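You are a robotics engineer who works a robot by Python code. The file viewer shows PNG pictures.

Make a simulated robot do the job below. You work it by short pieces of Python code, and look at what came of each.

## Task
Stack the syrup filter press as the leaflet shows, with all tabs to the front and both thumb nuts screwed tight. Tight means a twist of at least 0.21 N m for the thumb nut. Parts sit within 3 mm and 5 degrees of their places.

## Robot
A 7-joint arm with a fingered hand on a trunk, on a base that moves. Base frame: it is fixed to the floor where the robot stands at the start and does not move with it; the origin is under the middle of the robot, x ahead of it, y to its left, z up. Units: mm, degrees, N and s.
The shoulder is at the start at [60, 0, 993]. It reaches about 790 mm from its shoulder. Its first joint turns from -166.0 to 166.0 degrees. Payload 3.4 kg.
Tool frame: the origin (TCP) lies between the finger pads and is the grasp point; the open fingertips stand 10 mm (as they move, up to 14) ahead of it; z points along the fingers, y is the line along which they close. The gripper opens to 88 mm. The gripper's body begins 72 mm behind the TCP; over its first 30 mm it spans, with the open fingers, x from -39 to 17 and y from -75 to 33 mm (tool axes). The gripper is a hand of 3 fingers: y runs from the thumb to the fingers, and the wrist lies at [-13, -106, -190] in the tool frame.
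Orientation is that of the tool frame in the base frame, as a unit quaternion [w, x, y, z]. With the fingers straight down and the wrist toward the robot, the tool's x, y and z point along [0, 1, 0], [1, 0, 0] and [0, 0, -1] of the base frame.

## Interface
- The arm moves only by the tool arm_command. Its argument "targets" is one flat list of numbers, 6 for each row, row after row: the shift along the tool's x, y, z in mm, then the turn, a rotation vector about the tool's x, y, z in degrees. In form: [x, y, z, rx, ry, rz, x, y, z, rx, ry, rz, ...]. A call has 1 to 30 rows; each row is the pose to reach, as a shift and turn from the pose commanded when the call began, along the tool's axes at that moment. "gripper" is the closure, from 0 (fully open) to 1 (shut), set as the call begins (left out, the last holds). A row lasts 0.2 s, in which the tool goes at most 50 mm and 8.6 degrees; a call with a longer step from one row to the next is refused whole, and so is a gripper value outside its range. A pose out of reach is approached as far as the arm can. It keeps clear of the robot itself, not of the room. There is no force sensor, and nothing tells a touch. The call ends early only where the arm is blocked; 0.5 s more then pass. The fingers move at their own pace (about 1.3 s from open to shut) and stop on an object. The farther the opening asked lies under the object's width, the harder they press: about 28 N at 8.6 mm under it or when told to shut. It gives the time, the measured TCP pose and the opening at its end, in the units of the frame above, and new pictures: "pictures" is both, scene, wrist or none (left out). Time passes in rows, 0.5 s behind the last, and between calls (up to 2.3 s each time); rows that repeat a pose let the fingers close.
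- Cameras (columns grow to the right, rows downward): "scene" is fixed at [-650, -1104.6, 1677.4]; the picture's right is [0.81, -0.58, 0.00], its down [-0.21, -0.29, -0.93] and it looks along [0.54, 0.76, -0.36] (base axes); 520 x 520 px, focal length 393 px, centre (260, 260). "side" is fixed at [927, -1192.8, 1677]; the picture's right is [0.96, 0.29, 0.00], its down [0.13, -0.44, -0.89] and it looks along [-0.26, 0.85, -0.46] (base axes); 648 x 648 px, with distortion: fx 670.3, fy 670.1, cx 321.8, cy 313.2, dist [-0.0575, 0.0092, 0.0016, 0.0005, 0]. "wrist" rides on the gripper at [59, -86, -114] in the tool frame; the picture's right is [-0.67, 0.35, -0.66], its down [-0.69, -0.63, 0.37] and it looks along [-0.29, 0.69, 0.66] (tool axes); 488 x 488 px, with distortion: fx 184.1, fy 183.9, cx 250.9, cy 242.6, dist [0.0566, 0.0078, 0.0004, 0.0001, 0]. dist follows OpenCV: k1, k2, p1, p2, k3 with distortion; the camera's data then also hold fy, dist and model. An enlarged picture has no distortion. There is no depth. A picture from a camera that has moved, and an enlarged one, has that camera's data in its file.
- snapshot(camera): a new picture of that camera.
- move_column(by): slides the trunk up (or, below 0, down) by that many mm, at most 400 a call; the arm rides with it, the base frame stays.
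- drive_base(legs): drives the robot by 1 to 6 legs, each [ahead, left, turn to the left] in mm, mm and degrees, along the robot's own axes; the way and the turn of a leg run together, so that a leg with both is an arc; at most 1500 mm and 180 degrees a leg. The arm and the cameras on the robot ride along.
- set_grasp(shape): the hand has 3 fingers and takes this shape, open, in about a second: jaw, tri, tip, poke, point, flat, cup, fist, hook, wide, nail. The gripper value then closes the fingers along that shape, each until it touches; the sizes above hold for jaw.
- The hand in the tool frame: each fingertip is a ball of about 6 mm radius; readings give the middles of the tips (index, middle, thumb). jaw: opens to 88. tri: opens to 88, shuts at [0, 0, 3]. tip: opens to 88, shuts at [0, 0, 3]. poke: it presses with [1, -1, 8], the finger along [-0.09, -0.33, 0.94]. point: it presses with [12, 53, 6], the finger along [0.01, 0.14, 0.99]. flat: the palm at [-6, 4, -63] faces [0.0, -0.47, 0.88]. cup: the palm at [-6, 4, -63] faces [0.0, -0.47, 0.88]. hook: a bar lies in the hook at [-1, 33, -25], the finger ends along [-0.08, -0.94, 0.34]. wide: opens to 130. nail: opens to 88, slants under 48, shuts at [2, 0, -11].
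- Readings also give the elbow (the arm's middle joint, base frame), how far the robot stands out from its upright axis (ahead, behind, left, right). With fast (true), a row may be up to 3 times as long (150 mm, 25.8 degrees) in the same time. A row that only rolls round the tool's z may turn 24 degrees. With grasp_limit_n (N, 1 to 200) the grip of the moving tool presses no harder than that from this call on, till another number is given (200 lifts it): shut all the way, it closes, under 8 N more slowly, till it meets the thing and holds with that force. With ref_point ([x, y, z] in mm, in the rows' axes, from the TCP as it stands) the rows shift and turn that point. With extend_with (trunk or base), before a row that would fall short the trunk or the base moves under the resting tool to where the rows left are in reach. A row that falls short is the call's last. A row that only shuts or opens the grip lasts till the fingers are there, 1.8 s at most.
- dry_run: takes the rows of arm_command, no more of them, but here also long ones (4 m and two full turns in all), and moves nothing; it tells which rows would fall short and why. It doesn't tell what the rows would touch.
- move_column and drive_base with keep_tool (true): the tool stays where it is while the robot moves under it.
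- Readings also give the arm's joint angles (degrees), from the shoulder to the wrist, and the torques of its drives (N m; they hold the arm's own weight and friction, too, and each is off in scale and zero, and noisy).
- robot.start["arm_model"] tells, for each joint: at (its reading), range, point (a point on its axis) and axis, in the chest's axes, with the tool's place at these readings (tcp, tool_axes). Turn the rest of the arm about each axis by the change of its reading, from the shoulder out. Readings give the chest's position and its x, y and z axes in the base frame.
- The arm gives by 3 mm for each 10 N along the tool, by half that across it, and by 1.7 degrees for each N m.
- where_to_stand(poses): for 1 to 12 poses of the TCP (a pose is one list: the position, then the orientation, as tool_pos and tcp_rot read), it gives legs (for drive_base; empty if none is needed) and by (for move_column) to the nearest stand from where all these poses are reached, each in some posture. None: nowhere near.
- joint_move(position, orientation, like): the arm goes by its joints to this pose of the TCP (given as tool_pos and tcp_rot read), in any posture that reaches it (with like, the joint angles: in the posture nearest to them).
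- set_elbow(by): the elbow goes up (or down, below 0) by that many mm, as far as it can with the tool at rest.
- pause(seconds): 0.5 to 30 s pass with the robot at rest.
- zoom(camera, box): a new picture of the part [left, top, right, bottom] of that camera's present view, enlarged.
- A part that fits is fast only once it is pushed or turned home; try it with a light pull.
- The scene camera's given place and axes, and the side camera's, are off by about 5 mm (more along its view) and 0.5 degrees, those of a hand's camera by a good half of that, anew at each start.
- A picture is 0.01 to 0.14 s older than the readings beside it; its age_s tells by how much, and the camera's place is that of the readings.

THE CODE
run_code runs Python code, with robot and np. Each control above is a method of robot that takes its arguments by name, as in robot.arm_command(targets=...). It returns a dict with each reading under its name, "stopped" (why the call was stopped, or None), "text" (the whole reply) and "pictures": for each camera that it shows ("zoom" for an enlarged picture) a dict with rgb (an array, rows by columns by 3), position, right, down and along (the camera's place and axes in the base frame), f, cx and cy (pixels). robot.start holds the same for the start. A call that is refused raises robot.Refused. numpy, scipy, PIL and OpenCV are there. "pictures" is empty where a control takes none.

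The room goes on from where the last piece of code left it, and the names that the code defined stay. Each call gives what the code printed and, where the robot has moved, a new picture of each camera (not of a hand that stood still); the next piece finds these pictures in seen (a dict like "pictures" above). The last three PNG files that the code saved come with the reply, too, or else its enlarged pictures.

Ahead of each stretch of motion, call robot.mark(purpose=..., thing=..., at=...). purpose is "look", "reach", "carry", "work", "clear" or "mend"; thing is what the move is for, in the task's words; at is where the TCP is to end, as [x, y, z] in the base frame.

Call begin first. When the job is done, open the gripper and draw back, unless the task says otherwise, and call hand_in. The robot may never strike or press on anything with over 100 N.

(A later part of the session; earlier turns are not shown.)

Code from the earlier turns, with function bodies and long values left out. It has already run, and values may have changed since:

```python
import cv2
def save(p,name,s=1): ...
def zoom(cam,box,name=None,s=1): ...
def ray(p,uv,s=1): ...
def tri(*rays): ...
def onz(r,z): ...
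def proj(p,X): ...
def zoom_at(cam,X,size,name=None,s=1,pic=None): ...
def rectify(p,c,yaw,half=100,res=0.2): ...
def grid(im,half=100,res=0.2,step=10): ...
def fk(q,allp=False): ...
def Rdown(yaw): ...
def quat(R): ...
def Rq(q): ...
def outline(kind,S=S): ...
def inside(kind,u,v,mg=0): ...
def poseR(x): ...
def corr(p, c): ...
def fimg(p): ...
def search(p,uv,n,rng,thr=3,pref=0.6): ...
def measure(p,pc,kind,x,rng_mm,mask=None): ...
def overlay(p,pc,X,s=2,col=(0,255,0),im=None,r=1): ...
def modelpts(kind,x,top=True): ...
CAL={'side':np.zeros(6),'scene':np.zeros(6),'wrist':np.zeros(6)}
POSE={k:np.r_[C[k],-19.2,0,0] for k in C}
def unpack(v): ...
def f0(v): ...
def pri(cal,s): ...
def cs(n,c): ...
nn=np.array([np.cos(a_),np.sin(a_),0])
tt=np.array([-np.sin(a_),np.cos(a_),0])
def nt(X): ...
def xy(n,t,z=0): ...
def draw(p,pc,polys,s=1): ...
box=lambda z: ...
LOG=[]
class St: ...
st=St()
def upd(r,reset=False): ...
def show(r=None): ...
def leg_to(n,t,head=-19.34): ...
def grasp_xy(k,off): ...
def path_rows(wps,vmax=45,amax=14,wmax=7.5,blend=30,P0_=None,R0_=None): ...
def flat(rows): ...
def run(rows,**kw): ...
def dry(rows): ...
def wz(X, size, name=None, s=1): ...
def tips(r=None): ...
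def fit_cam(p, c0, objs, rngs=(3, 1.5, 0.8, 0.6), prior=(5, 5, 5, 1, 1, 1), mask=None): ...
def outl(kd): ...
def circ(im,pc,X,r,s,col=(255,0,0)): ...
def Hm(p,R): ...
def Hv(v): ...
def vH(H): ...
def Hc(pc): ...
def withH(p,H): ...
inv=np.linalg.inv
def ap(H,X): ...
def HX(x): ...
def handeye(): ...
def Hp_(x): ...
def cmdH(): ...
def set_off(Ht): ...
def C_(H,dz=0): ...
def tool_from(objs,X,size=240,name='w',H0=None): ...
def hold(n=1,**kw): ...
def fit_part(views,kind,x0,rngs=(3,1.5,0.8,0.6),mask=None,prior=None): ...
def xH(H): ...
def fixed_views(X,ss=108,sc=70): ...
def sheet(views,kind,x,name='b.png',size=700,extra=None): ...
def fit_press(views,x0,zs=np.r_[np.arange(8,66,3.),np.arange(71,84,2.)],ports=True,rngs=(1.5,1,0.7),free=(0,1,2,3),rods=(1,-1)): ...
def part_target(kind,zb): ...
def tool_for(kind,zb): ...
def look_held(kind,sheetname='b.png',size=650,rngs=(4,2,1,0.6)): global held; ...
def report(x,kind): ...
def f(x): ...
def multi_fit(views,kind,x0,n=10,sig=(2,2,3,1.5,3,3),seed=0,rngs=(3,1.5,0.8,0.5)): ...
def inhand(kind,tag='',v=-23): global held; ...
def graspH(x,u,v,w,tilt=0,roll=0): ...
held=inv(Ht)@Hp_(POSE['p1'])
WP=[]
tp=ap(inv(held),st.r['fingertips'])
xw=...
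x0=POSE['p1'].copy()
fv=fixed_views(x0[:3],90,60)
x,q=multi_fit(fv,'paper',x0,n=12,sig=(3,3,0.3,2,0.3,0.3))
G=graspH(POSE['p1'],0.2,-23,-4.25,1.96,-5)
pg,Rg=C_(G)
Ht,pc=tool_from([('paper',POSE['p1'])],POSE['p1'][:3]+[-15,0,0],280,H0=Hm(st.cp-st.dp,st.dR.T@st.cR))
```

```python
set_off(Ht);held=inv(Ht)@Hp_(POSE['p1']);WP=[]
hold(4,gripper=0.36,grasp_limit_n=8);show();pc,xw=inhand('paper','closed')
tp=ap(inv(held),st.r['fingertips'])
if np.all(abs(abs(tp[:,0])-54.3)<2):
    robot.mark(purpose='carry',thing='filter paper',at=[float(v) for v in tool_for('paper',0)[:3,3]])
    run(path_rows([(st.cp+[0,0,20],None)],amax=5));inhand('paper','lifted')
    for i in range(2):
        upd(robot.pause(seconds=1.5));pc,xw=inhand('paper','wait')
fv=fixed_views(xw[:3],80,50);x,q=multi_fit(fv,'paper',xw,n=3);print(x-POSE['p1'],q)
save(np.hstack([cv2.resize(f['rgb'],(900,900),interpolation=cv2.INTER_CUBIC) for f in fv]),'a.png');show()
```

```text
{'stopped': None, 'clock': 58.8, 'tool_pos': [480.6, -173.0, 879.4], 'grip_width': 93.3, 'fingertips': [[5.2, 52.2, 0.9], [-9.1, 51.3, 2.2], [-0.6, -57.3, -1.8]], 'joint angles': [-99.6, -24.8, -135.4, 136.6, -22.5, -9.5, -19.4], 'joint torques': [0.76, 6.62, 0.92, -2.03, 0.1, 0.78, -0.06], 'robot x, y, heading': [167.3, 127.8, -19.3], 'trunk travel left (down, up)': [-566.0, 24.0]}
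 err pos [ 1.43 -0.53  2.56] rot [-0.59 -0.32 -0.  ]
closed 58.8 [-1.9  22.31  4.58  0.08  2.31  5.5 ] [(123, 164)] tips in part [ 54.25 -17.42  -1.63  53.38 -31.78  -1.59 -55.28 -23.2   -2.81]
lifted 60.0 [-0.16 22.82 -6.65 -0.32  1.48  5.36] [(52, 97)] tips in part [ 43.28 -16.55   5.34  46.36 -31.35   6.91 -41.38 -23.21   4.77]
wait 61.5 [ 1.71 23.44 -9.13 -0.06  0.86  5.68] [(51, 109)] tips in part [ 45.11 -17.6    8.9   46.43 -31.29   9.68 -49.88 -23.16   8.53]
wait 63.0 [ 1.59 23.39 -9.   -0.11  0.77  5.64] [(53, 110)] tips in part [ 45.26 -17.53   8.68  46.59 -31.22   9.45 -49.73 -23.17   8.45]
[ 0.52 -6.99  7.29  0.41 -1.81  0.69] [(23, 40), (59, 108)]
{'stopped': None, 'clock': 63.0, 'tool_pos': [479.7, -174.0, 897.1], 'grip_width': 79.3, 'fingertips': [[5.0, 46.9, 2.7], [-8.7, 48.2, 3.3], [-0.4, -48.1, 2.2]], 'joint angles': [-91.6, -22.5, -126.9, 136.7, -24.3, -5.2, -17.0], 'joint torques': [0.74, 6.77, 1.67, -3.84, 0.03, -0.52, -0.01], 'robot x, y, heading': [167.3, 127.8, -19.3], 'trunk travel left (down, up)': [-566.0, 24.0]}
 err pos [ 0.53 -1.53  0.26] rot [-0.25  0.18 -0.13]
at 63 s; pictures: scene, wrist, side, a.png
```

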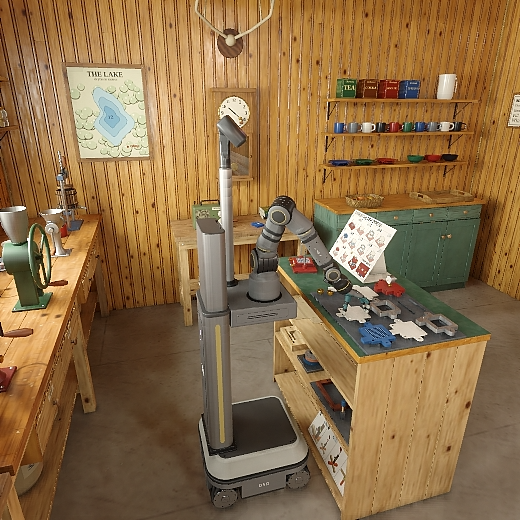

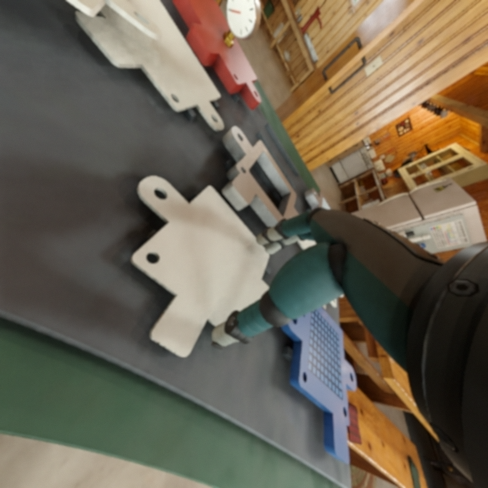

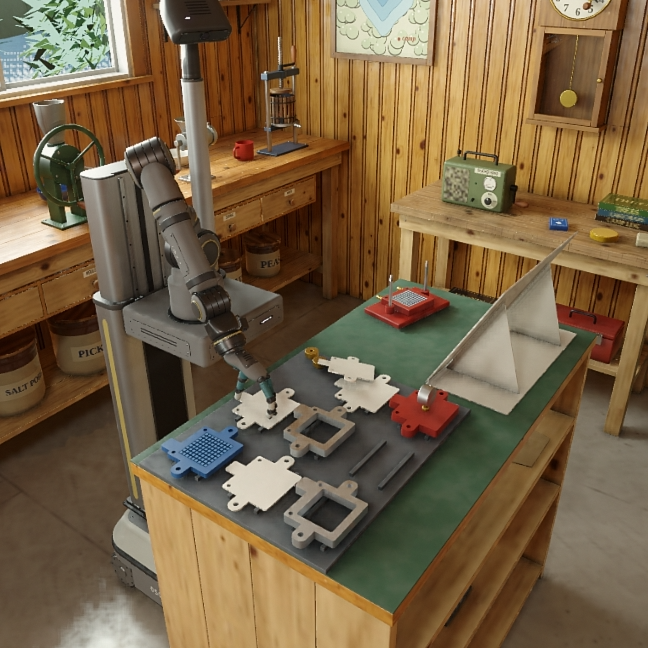

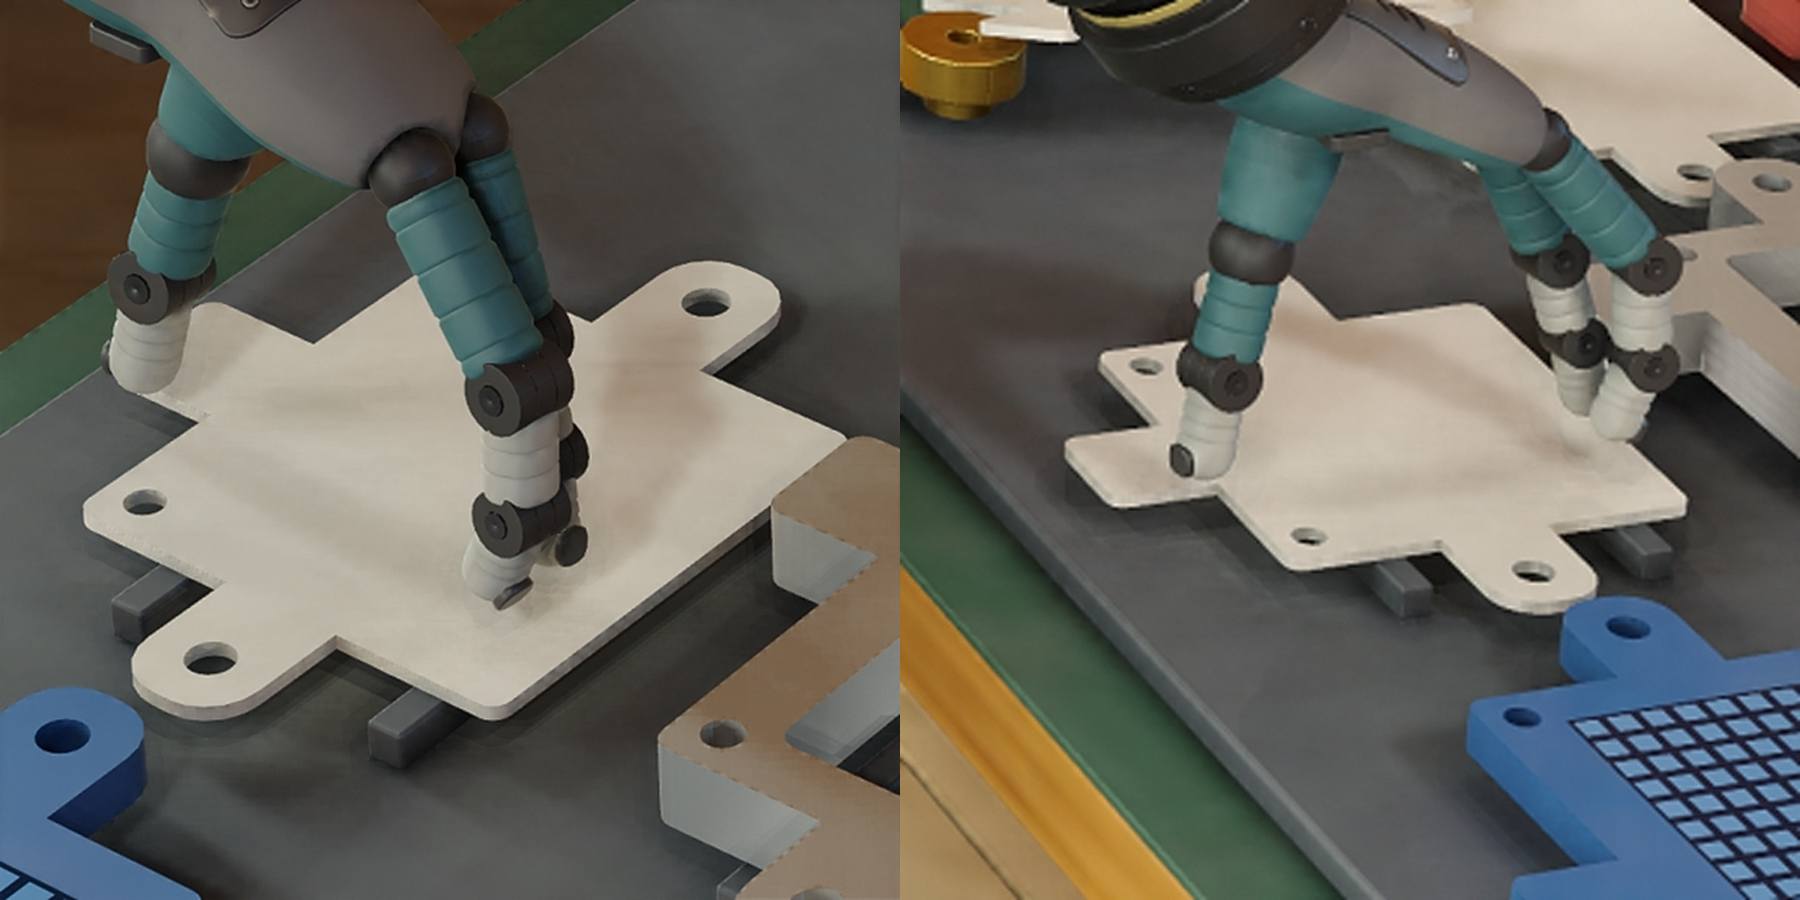

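```python
x0=POSE['p1'].copy();x0[:3]+=10*nn-5*tt;x0[3]=-20
fv=fixed_views(x0[:3],90,60)
x,q=multi_fit(fv,'paper',x0,n=12,sig=(3,3,0.3,2,0.3,0.3));print(x,nt(x[:3]),q)
p=corr(zoom_at('side',[757,-255,880],108),CAL['side'])
a=grid(rectify(p,[756.98,-255.37,879.6],-19.34,res=0.25),res=0.25)
b=grid(rectify(fv[0],[496.6,-163.07,879.6],-19.34,res=0.25),res=0.25)
save(np.hstack([a,b]),'rails.png')
p=corr(zoom_at('side',[620,40,875],140),CAL['side'])
save(grid(rectify(p,xy(600,230,871),-19.34,half=125,res=0.25),half=125,res=0.25),'matedge.png')
```

```text
[ 498.44 -158.67  882.63  -20.18   -0.02    0.  ] [522.86  15.35 882.63] [(185, 202), (184, 210)]
at 63 s; pictures: rails.png, matedge.png
```

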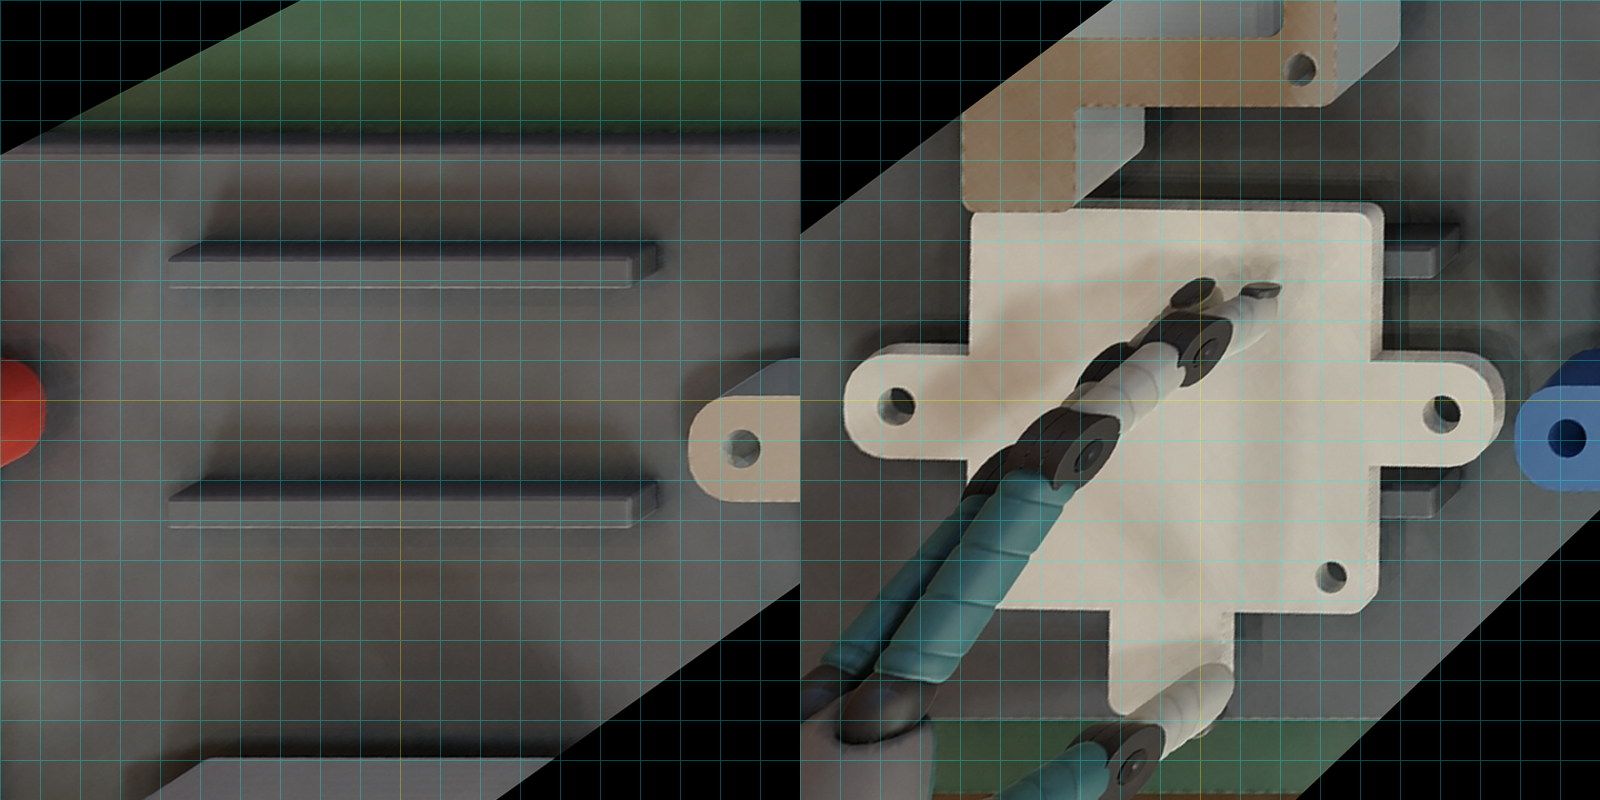

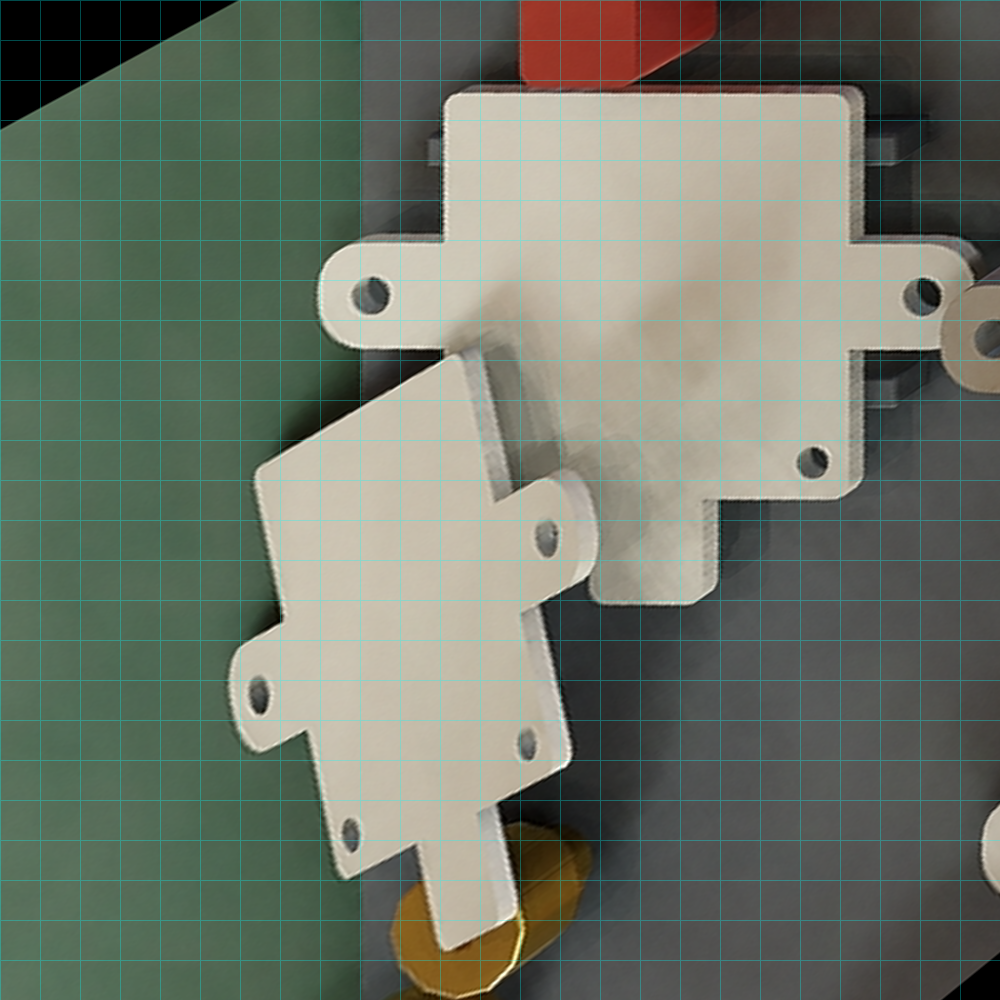

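```python
POSE['p1']=x.copy();POSE['p1'][4:]=0
G=graspH(POSE['p1'],0.5,-23,-4.1,1.6,-5)
robot.mark(purpose='mend',thing='filter paper',at=[float(v) for v in G[:3,3]])
pg,Rg=C_(G)
run(path_rows([(pg+[0,0,17],Rg),(pg,Rg)],amax=4,blend=5),gripper=0.17,grasp_limit_n=8)
Ht,pc=tool_from([('paper',POSE['p1'])],POSE['p1'][:3]+[-15,0,0],280,H0=Hm(st.cp-st.dp,st.dR.T@st.cR))
print(st.r['fingertips'],ap(inv(Hp_(POSE['p1']))@Ht,st.r['fingertips']),st.cp-Ht[:3,3]);e=vH(inv(G)@Ht);print(e)
if np.abs(e[:3]).max()<1.0:
    set_off(Ht);held=inv(Ht)@Hp_(POSE['p1']);WP=[]
    hold(4,gripper=0.36,grasp_limit_n=8);show();pc,xw=inhand('paper','closed')
    tp=ap(inv(held),st.r['fingertips'])
    if np.all(abs(abs(tp[:,0])-54.3)<2) and tp[:,2].max()<-1.8:
        robot.mark(purpose='carry',thing='filter paper',at=[float(v) for v in tool_for('paper',0)[:3,3]])
        run(path_rows([(st.cp+[0,0,20],None)],amax=5));inhand('paper','lifted')
        upd(robot.pause(seconds=1.5));pc,xw=inhand('paper','wait')
    fv=fixed_views(xw[:3],80,50);x,q=multi_fit(fv,'paper',xw,n=3);print(x-POSE['p1'],q)
    save(np.hstack([cv2.resize(f['rgb'],(900,900),interpolation=cv2.INTER_CUBIC) for f in fv]),'a.png');show()
```

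```text
[[4.4, 56.0, -1.2], [-8.8, 59.3, -2.5], [-0.8, -60.1, -2.6]] [[ 57.26 -18.09  -1.39]
 [ 60.52 -31.12   1.13]
 [-58.84 -23.37  -2.51]] [-3.    4.67 -2.35]
[ 0.28  0.82 -0.47  0.13  0.05 -0.12]
{'stopped': None, 'clock': 65.8, 'tool_pos': [489.2, -176.2, 876.9], 'grip_width': 98.0, 'fingertips': [[5.1, 52.8, 1.3], [-9.0, 55.4, -1.4], [1.5, -54.0, -2.0]], 'joint angles': [-99.3, -27.4, -134.3, 133.7, -24.6, -6.5, -19.5], 'joint torques': [0.95, 6.89, 1.88, -3.1, -0.05, -0.33, -0.02], 'robot x, y, heading': [167.3, 127.8, -19.3], 'trunk travel left (down, up)': [-566.0, 24.0]}
 err pos [ 0.35 -0.46  0.25] rot [-0.17  0.09 -0.28]
closed 65.8 [-1.27 23.08  5.24  0.17  1.52  4.99] [(119, 152)] tips in part [ 54.17 -18.51  -3.51  56.66 -32.33   0.47 -52.69 -21.75  -2.76]
[-0.76  1.12  0.01 -0.06 -0.    0.01] [(158, 183), (197, 216)]
{'stopped': None, 'clock': 65.8, 'tool_pos': [489.2, -176.2, 876.9], 'grip_width': 98.0, 'fingertips': [[5.1, 52.8, 1.3], [-9.0, 55.4, -1.4], [1.5, -54.0, -2.0]], 'joint angles': [-99.3, -27.4, -134.3, 133.7, -24.6, -6.5, -19.5], 'joint torques': [0.95, 6.89, 1.88, -3.1, -0.05, -0.33, -0.02], 'robot x, y, heading': [167.3, 127.8, -19.3], 'trunk travel left (down, up)': [-566.0, 24.0]}
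 err pos [ 0.35 -0.46  0.25] rot [-0.17  0.09 -0.28]
at 66 s; pictures: scene, wrist, side, w.png, a.png
```

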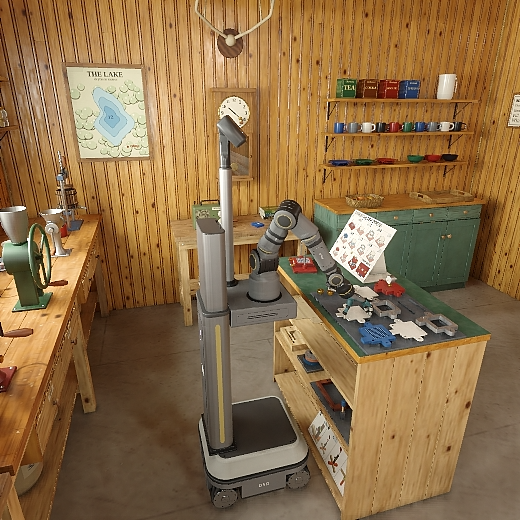

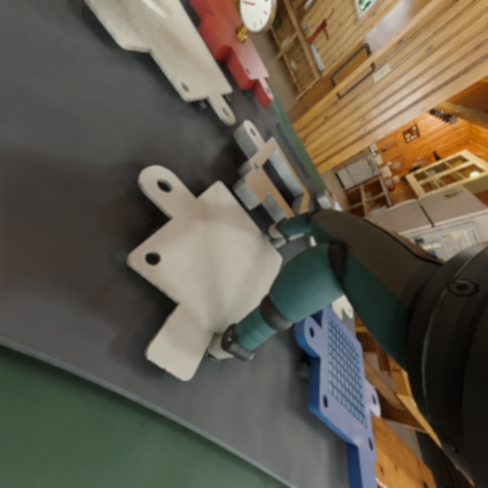

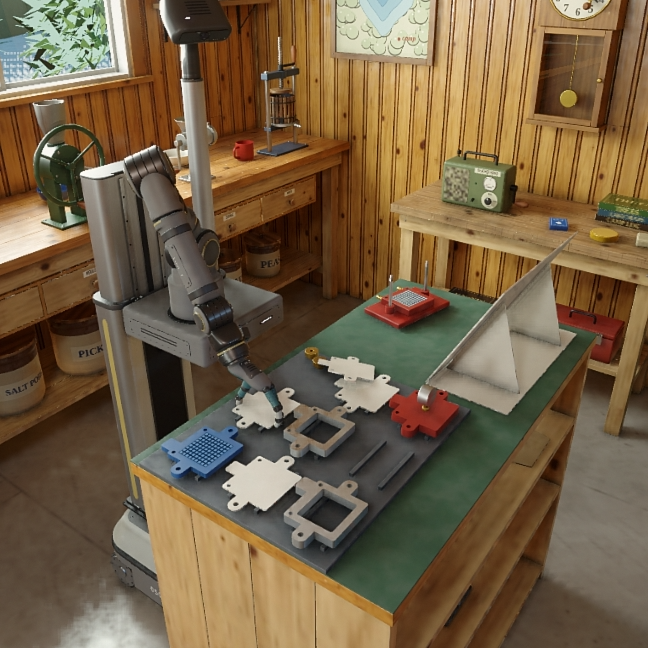

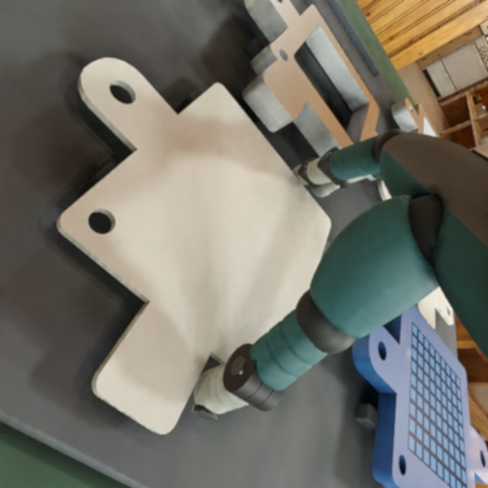

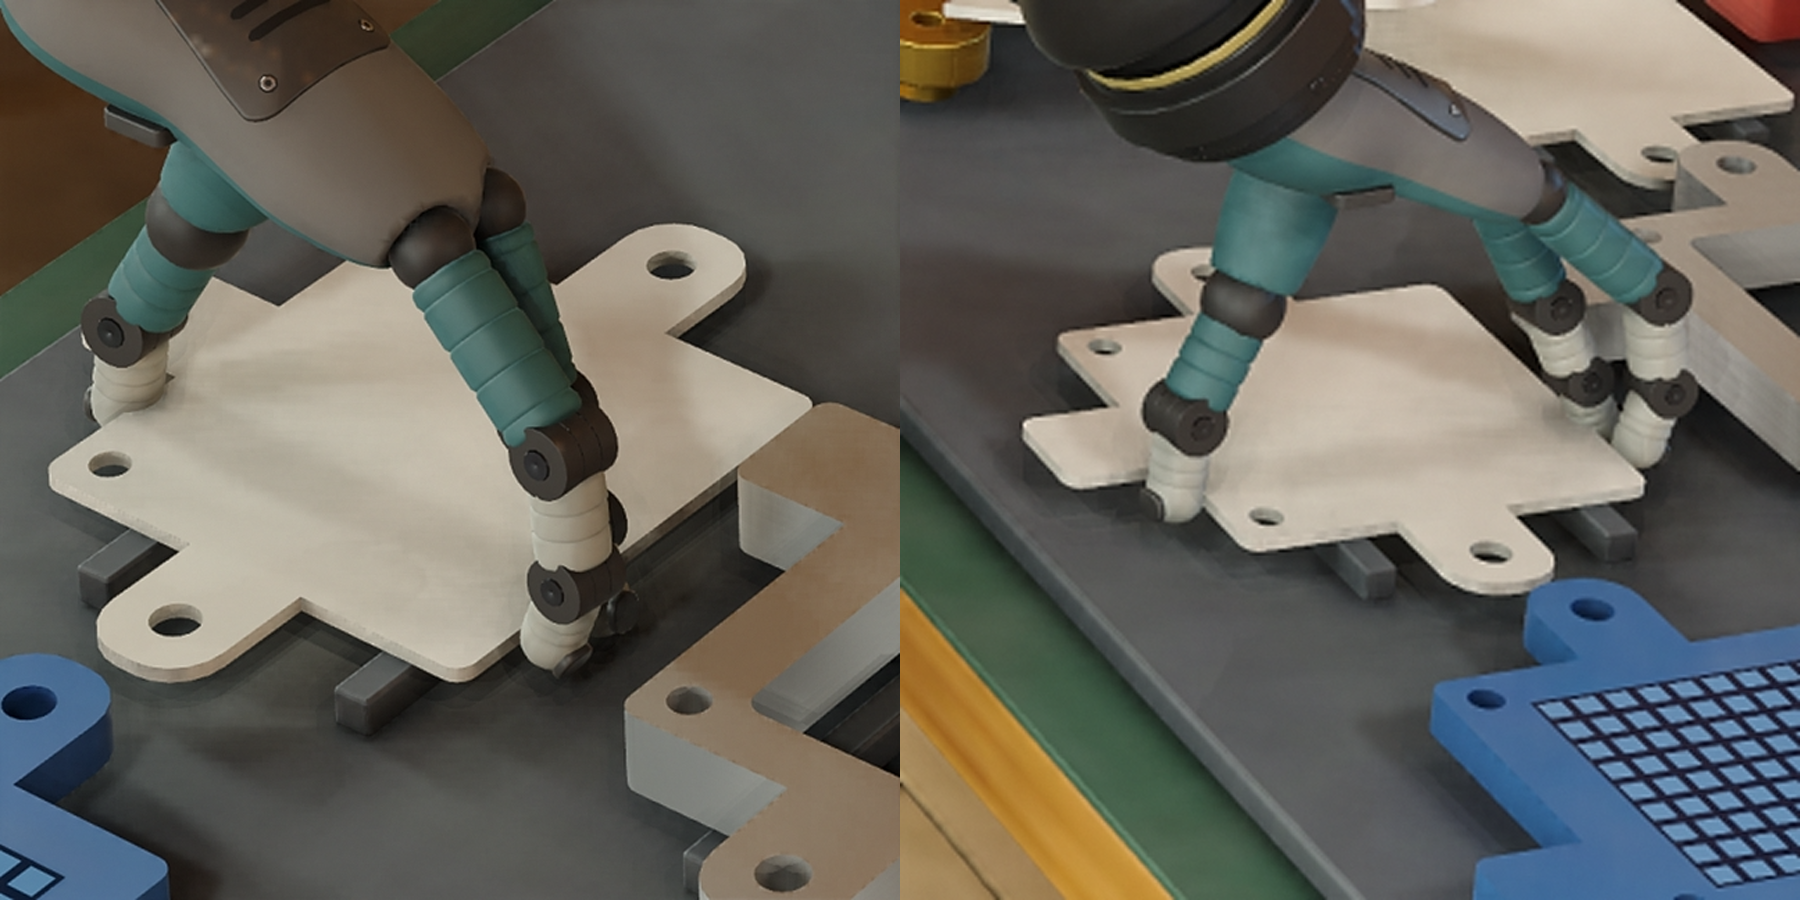

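```python
for i in range(2):
    upd(robot.pause(seconds=1.0));pc,xw=inhand('paper','wait');print(st.r['fingertips'],st.r['joint torques'])
```

```text
wait 66.8 [-0.91 23.05  5.29  0.05  1.75  5.  ] [(122, 155)] tips in part [ 55.56 -18.24  -3.11  56.37 -32.16   0.64 -52.98 -21.85  -3.01]
[[5.2, 54.5, 1.1], [-9.0, 55.4, -1.4], [1.5, -54.0, -2.0]] [0.97, 7.03, 1.75, -3.04, -0.03, -0.28, -0.04]
wait 67.8 [-1.37 23.06  5.47  0.21  1.72  4.94] [(124, 153)] tips in part [ 54.46 -18.37  -2.97  56.75 -32.34   0.41 -54.69 -23.42  -3.21]
[[5.2, 53.0, 0.7], [-9.0, 55.4, -1.4], [-0.2, -56.1, -1.9]] [0.42, 8.05, 1.44, -3.18, 0.05, 0.0, -0.06]
at 68 s; pictures: scene, wrist, side, 239_zoom.png, 240_zoom.png, 241_zoom.png
```

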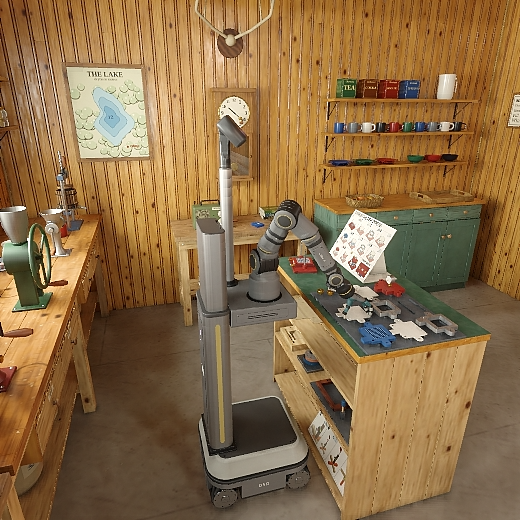

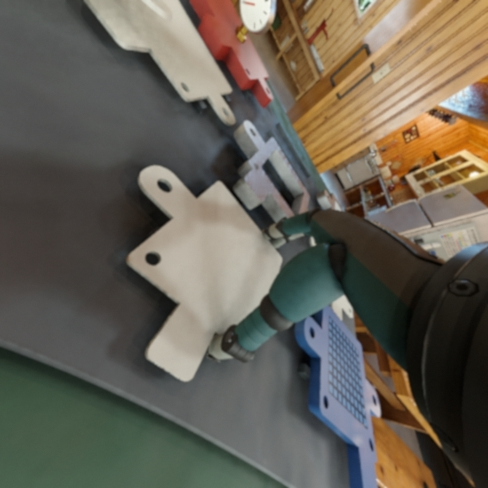

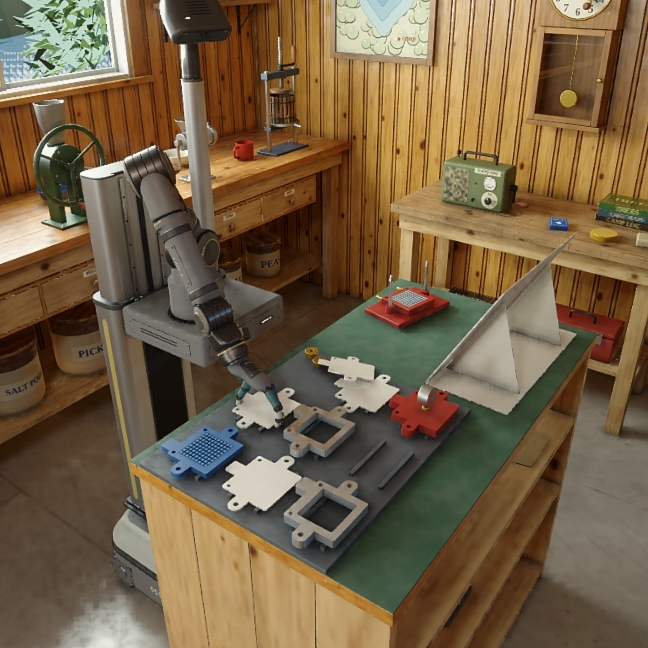

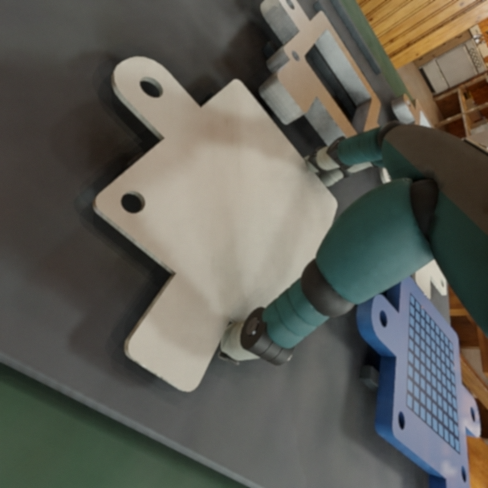

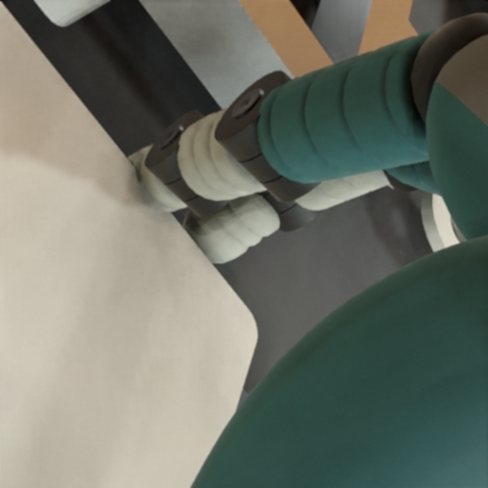

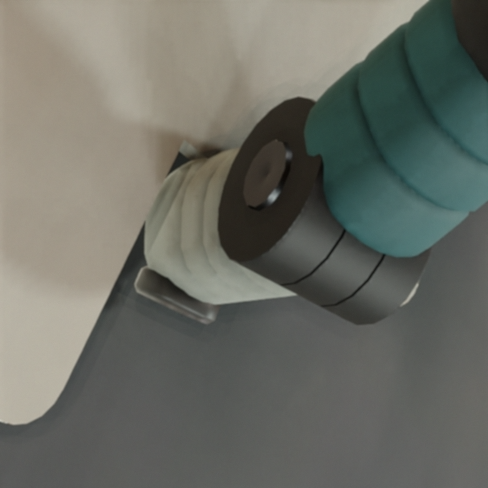

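```python
hold(3,gripper=0.42,grasp_limit_n=12);pc,xw=inhand('paper','12N');print(st.r['fingertips'],st.r['joint torques'])
save(np.hstack([cv2.resize(w[3]['rgb'][100:340,60:300],(640,640),interpolation=cv2.INTER_CUBIC) for w in WP[-2:]]),'c.png')
fv=fixed_views(xw[:3],80,50)
save(np.hstack([cv2.resize(f['rgb'],(900,900),interpolation=cv2.INTER_CUBIC) for f in fv]),'a.png')
```

```text
12N 68.6 [-1.87 22.85  4.74  0.34  1.73  4.97] [(130, 160)] tips in part [ 53.41 -18.04  -2.37  55.87 -32.65   0.58 -54.25 -23.03  -2.5 ]
[[5.4, 51.5, 0.8], [-9.4, 54.1, -0.8], [-0.2, -56.1, -1.9]] [1.22, 6.97, 1.52, -2.64, -0.04, 0.22, -0.07]
at 69 s; pictures: scene, wrist, side, c.png, a.png
```

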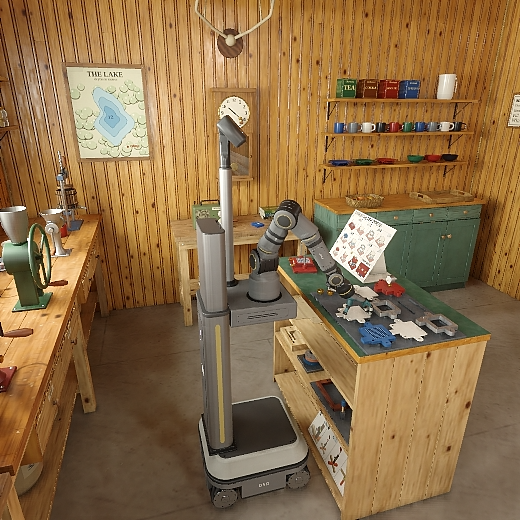

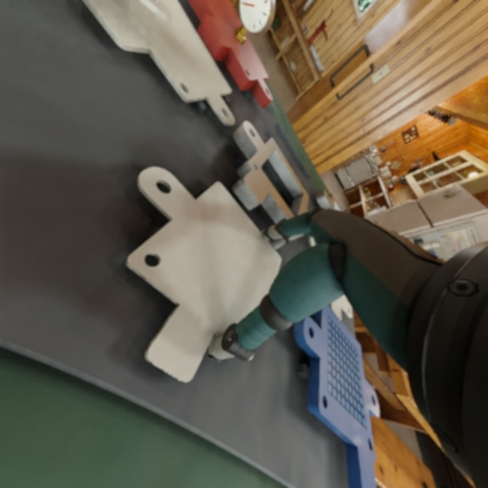

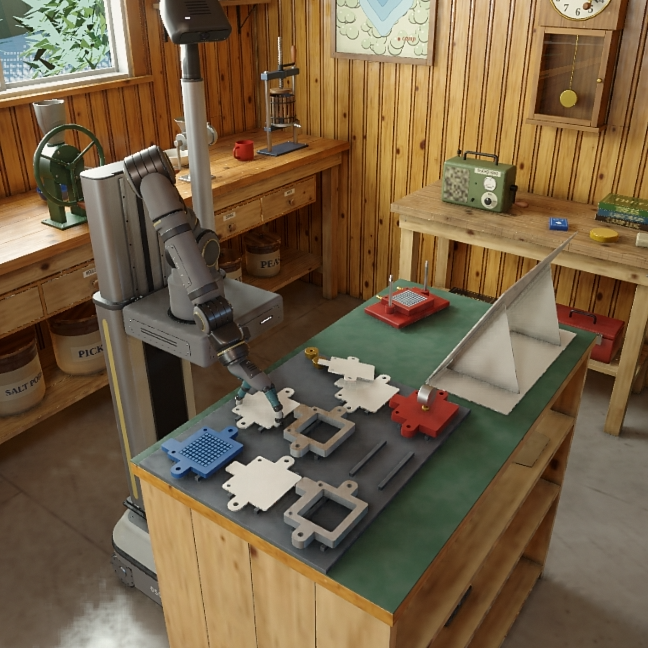

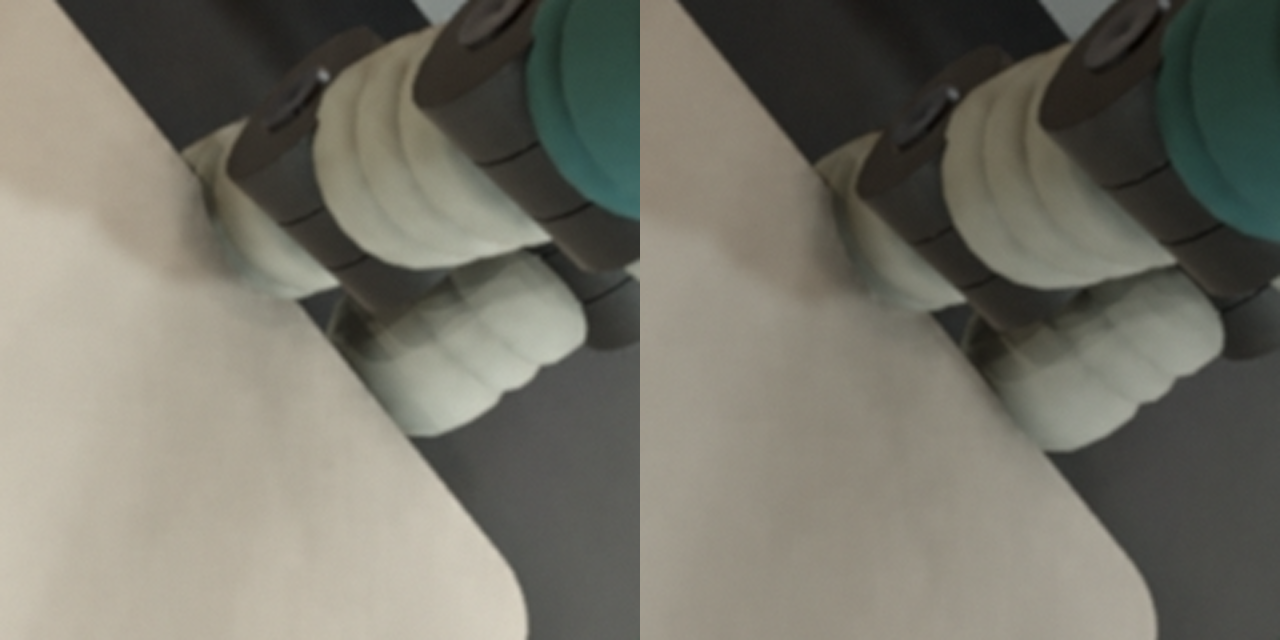

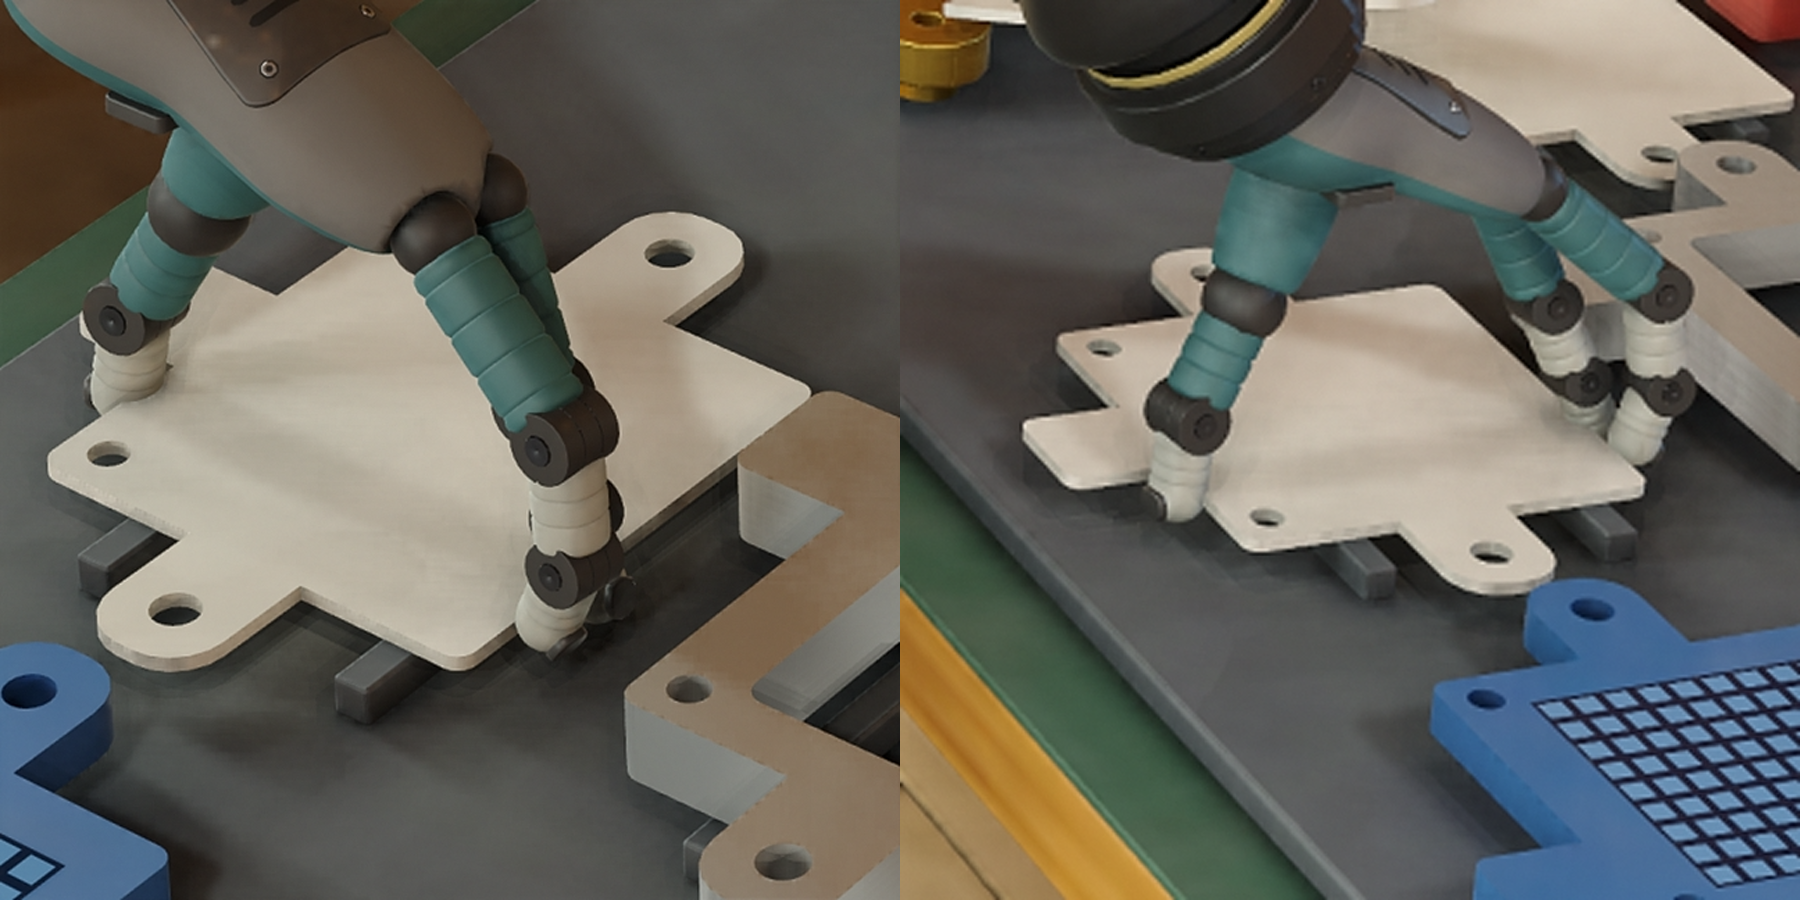

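```python
fv=fixed_views(POSE['p1'][:3],80,50);x,q=fit_part(fv,'paper',xw);print(x-POSE['p1'],q)
POSE['p1']=x.copy();POSE['p1'][4:]=0
G=graspH(POSE['p1'],0.3,-23,-4.9,0.6,-4)
robot.mark(purpose='mend',thing='filter paper',at=[float(v) for v in G[:3,3]])
run([(st.cp.copy(),st.cR.copy()),C_(G)],gripper=0.10,grasp_limit_n=8);print(st.r['fingertips'])
Ht,pc=tool_from([('paper',POSE['p1'])],POSE['p1'][:3]+[-15,0,0],280,H0=Hm(st.cp-st.dp,st.dR.T@st.cR))
print(ap(inv(Hp_(POSE['p1']))@Ht,st.r['fingertips']),st.cp-Ht[:3,3]);e=vH(inv(G)@Ht);print(e)
if np.abs(e[:3]).max()<1.5:
    held=inv(Ht)@Hp_(POSE['p1']);WP=[]
    hold(4,gripper=0.36);show();pc,xw=inhand('paper','closed')
    fv=fixed_views(xw[:3],80,50)
    save(np.hstack([cv2.resize(f['rgb'],(900,900),interpolation=cv2.INTER_CUBIC) for f in fv]),'a.png')
```

```text
[-0.92  1.02 -0.    0.14 -0.    0.01] [(164, 188), (199, 217)]
[[5.6, 64.3, -6.3], [-9.0, 63.4, -6.2], [-0.3, -65.4, -6.8]]
[[ 64.84 -17.1    1.59]
 [ 63.98 -31.67   2.55]
 [-64.84 -23.47   0.95]] [-3.18  5.16 -2.19]
[-0.39  0.34  0.19 -0.11 -0.2  -0.22]
{'stopped': None, 'clock': 71.7, 'tool_pos': [487.1, -175.6, 878.2], 'grip_width': 92.3, 'fingertips': [[5.1, 54.0, -0.8], [-8.2, 52.8, 1.4], [-0.3, -56.0, -1.0]], 'joint angles': [-97.4, -28.5, -132.6, 133.0, -25.6, -4.4, -19.5], 'joint torques': [0.36, 7.58, 1.71, -3.27, 0.04, -0.2, 0.0], 'robot x, y, heading': [167.3, 127.8, -19.3], 'trunk travel left (down, up)': [-566.0, 24.0]}
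 err pos [ 0.17 -0.91  2.82] rot [-0.19  0.17  0.24]
closed 71.7 [-0.65 23.15  6.04 -0.23  0.32  4.08] [(125, 157)] tips in part [ 54.75 -18.13  -3.66  53.61 -31.56  -4.91 -55.23 -23.99  -3.65]
at 72 s; pictures: scene, wrist, side, w.png, a.png
```

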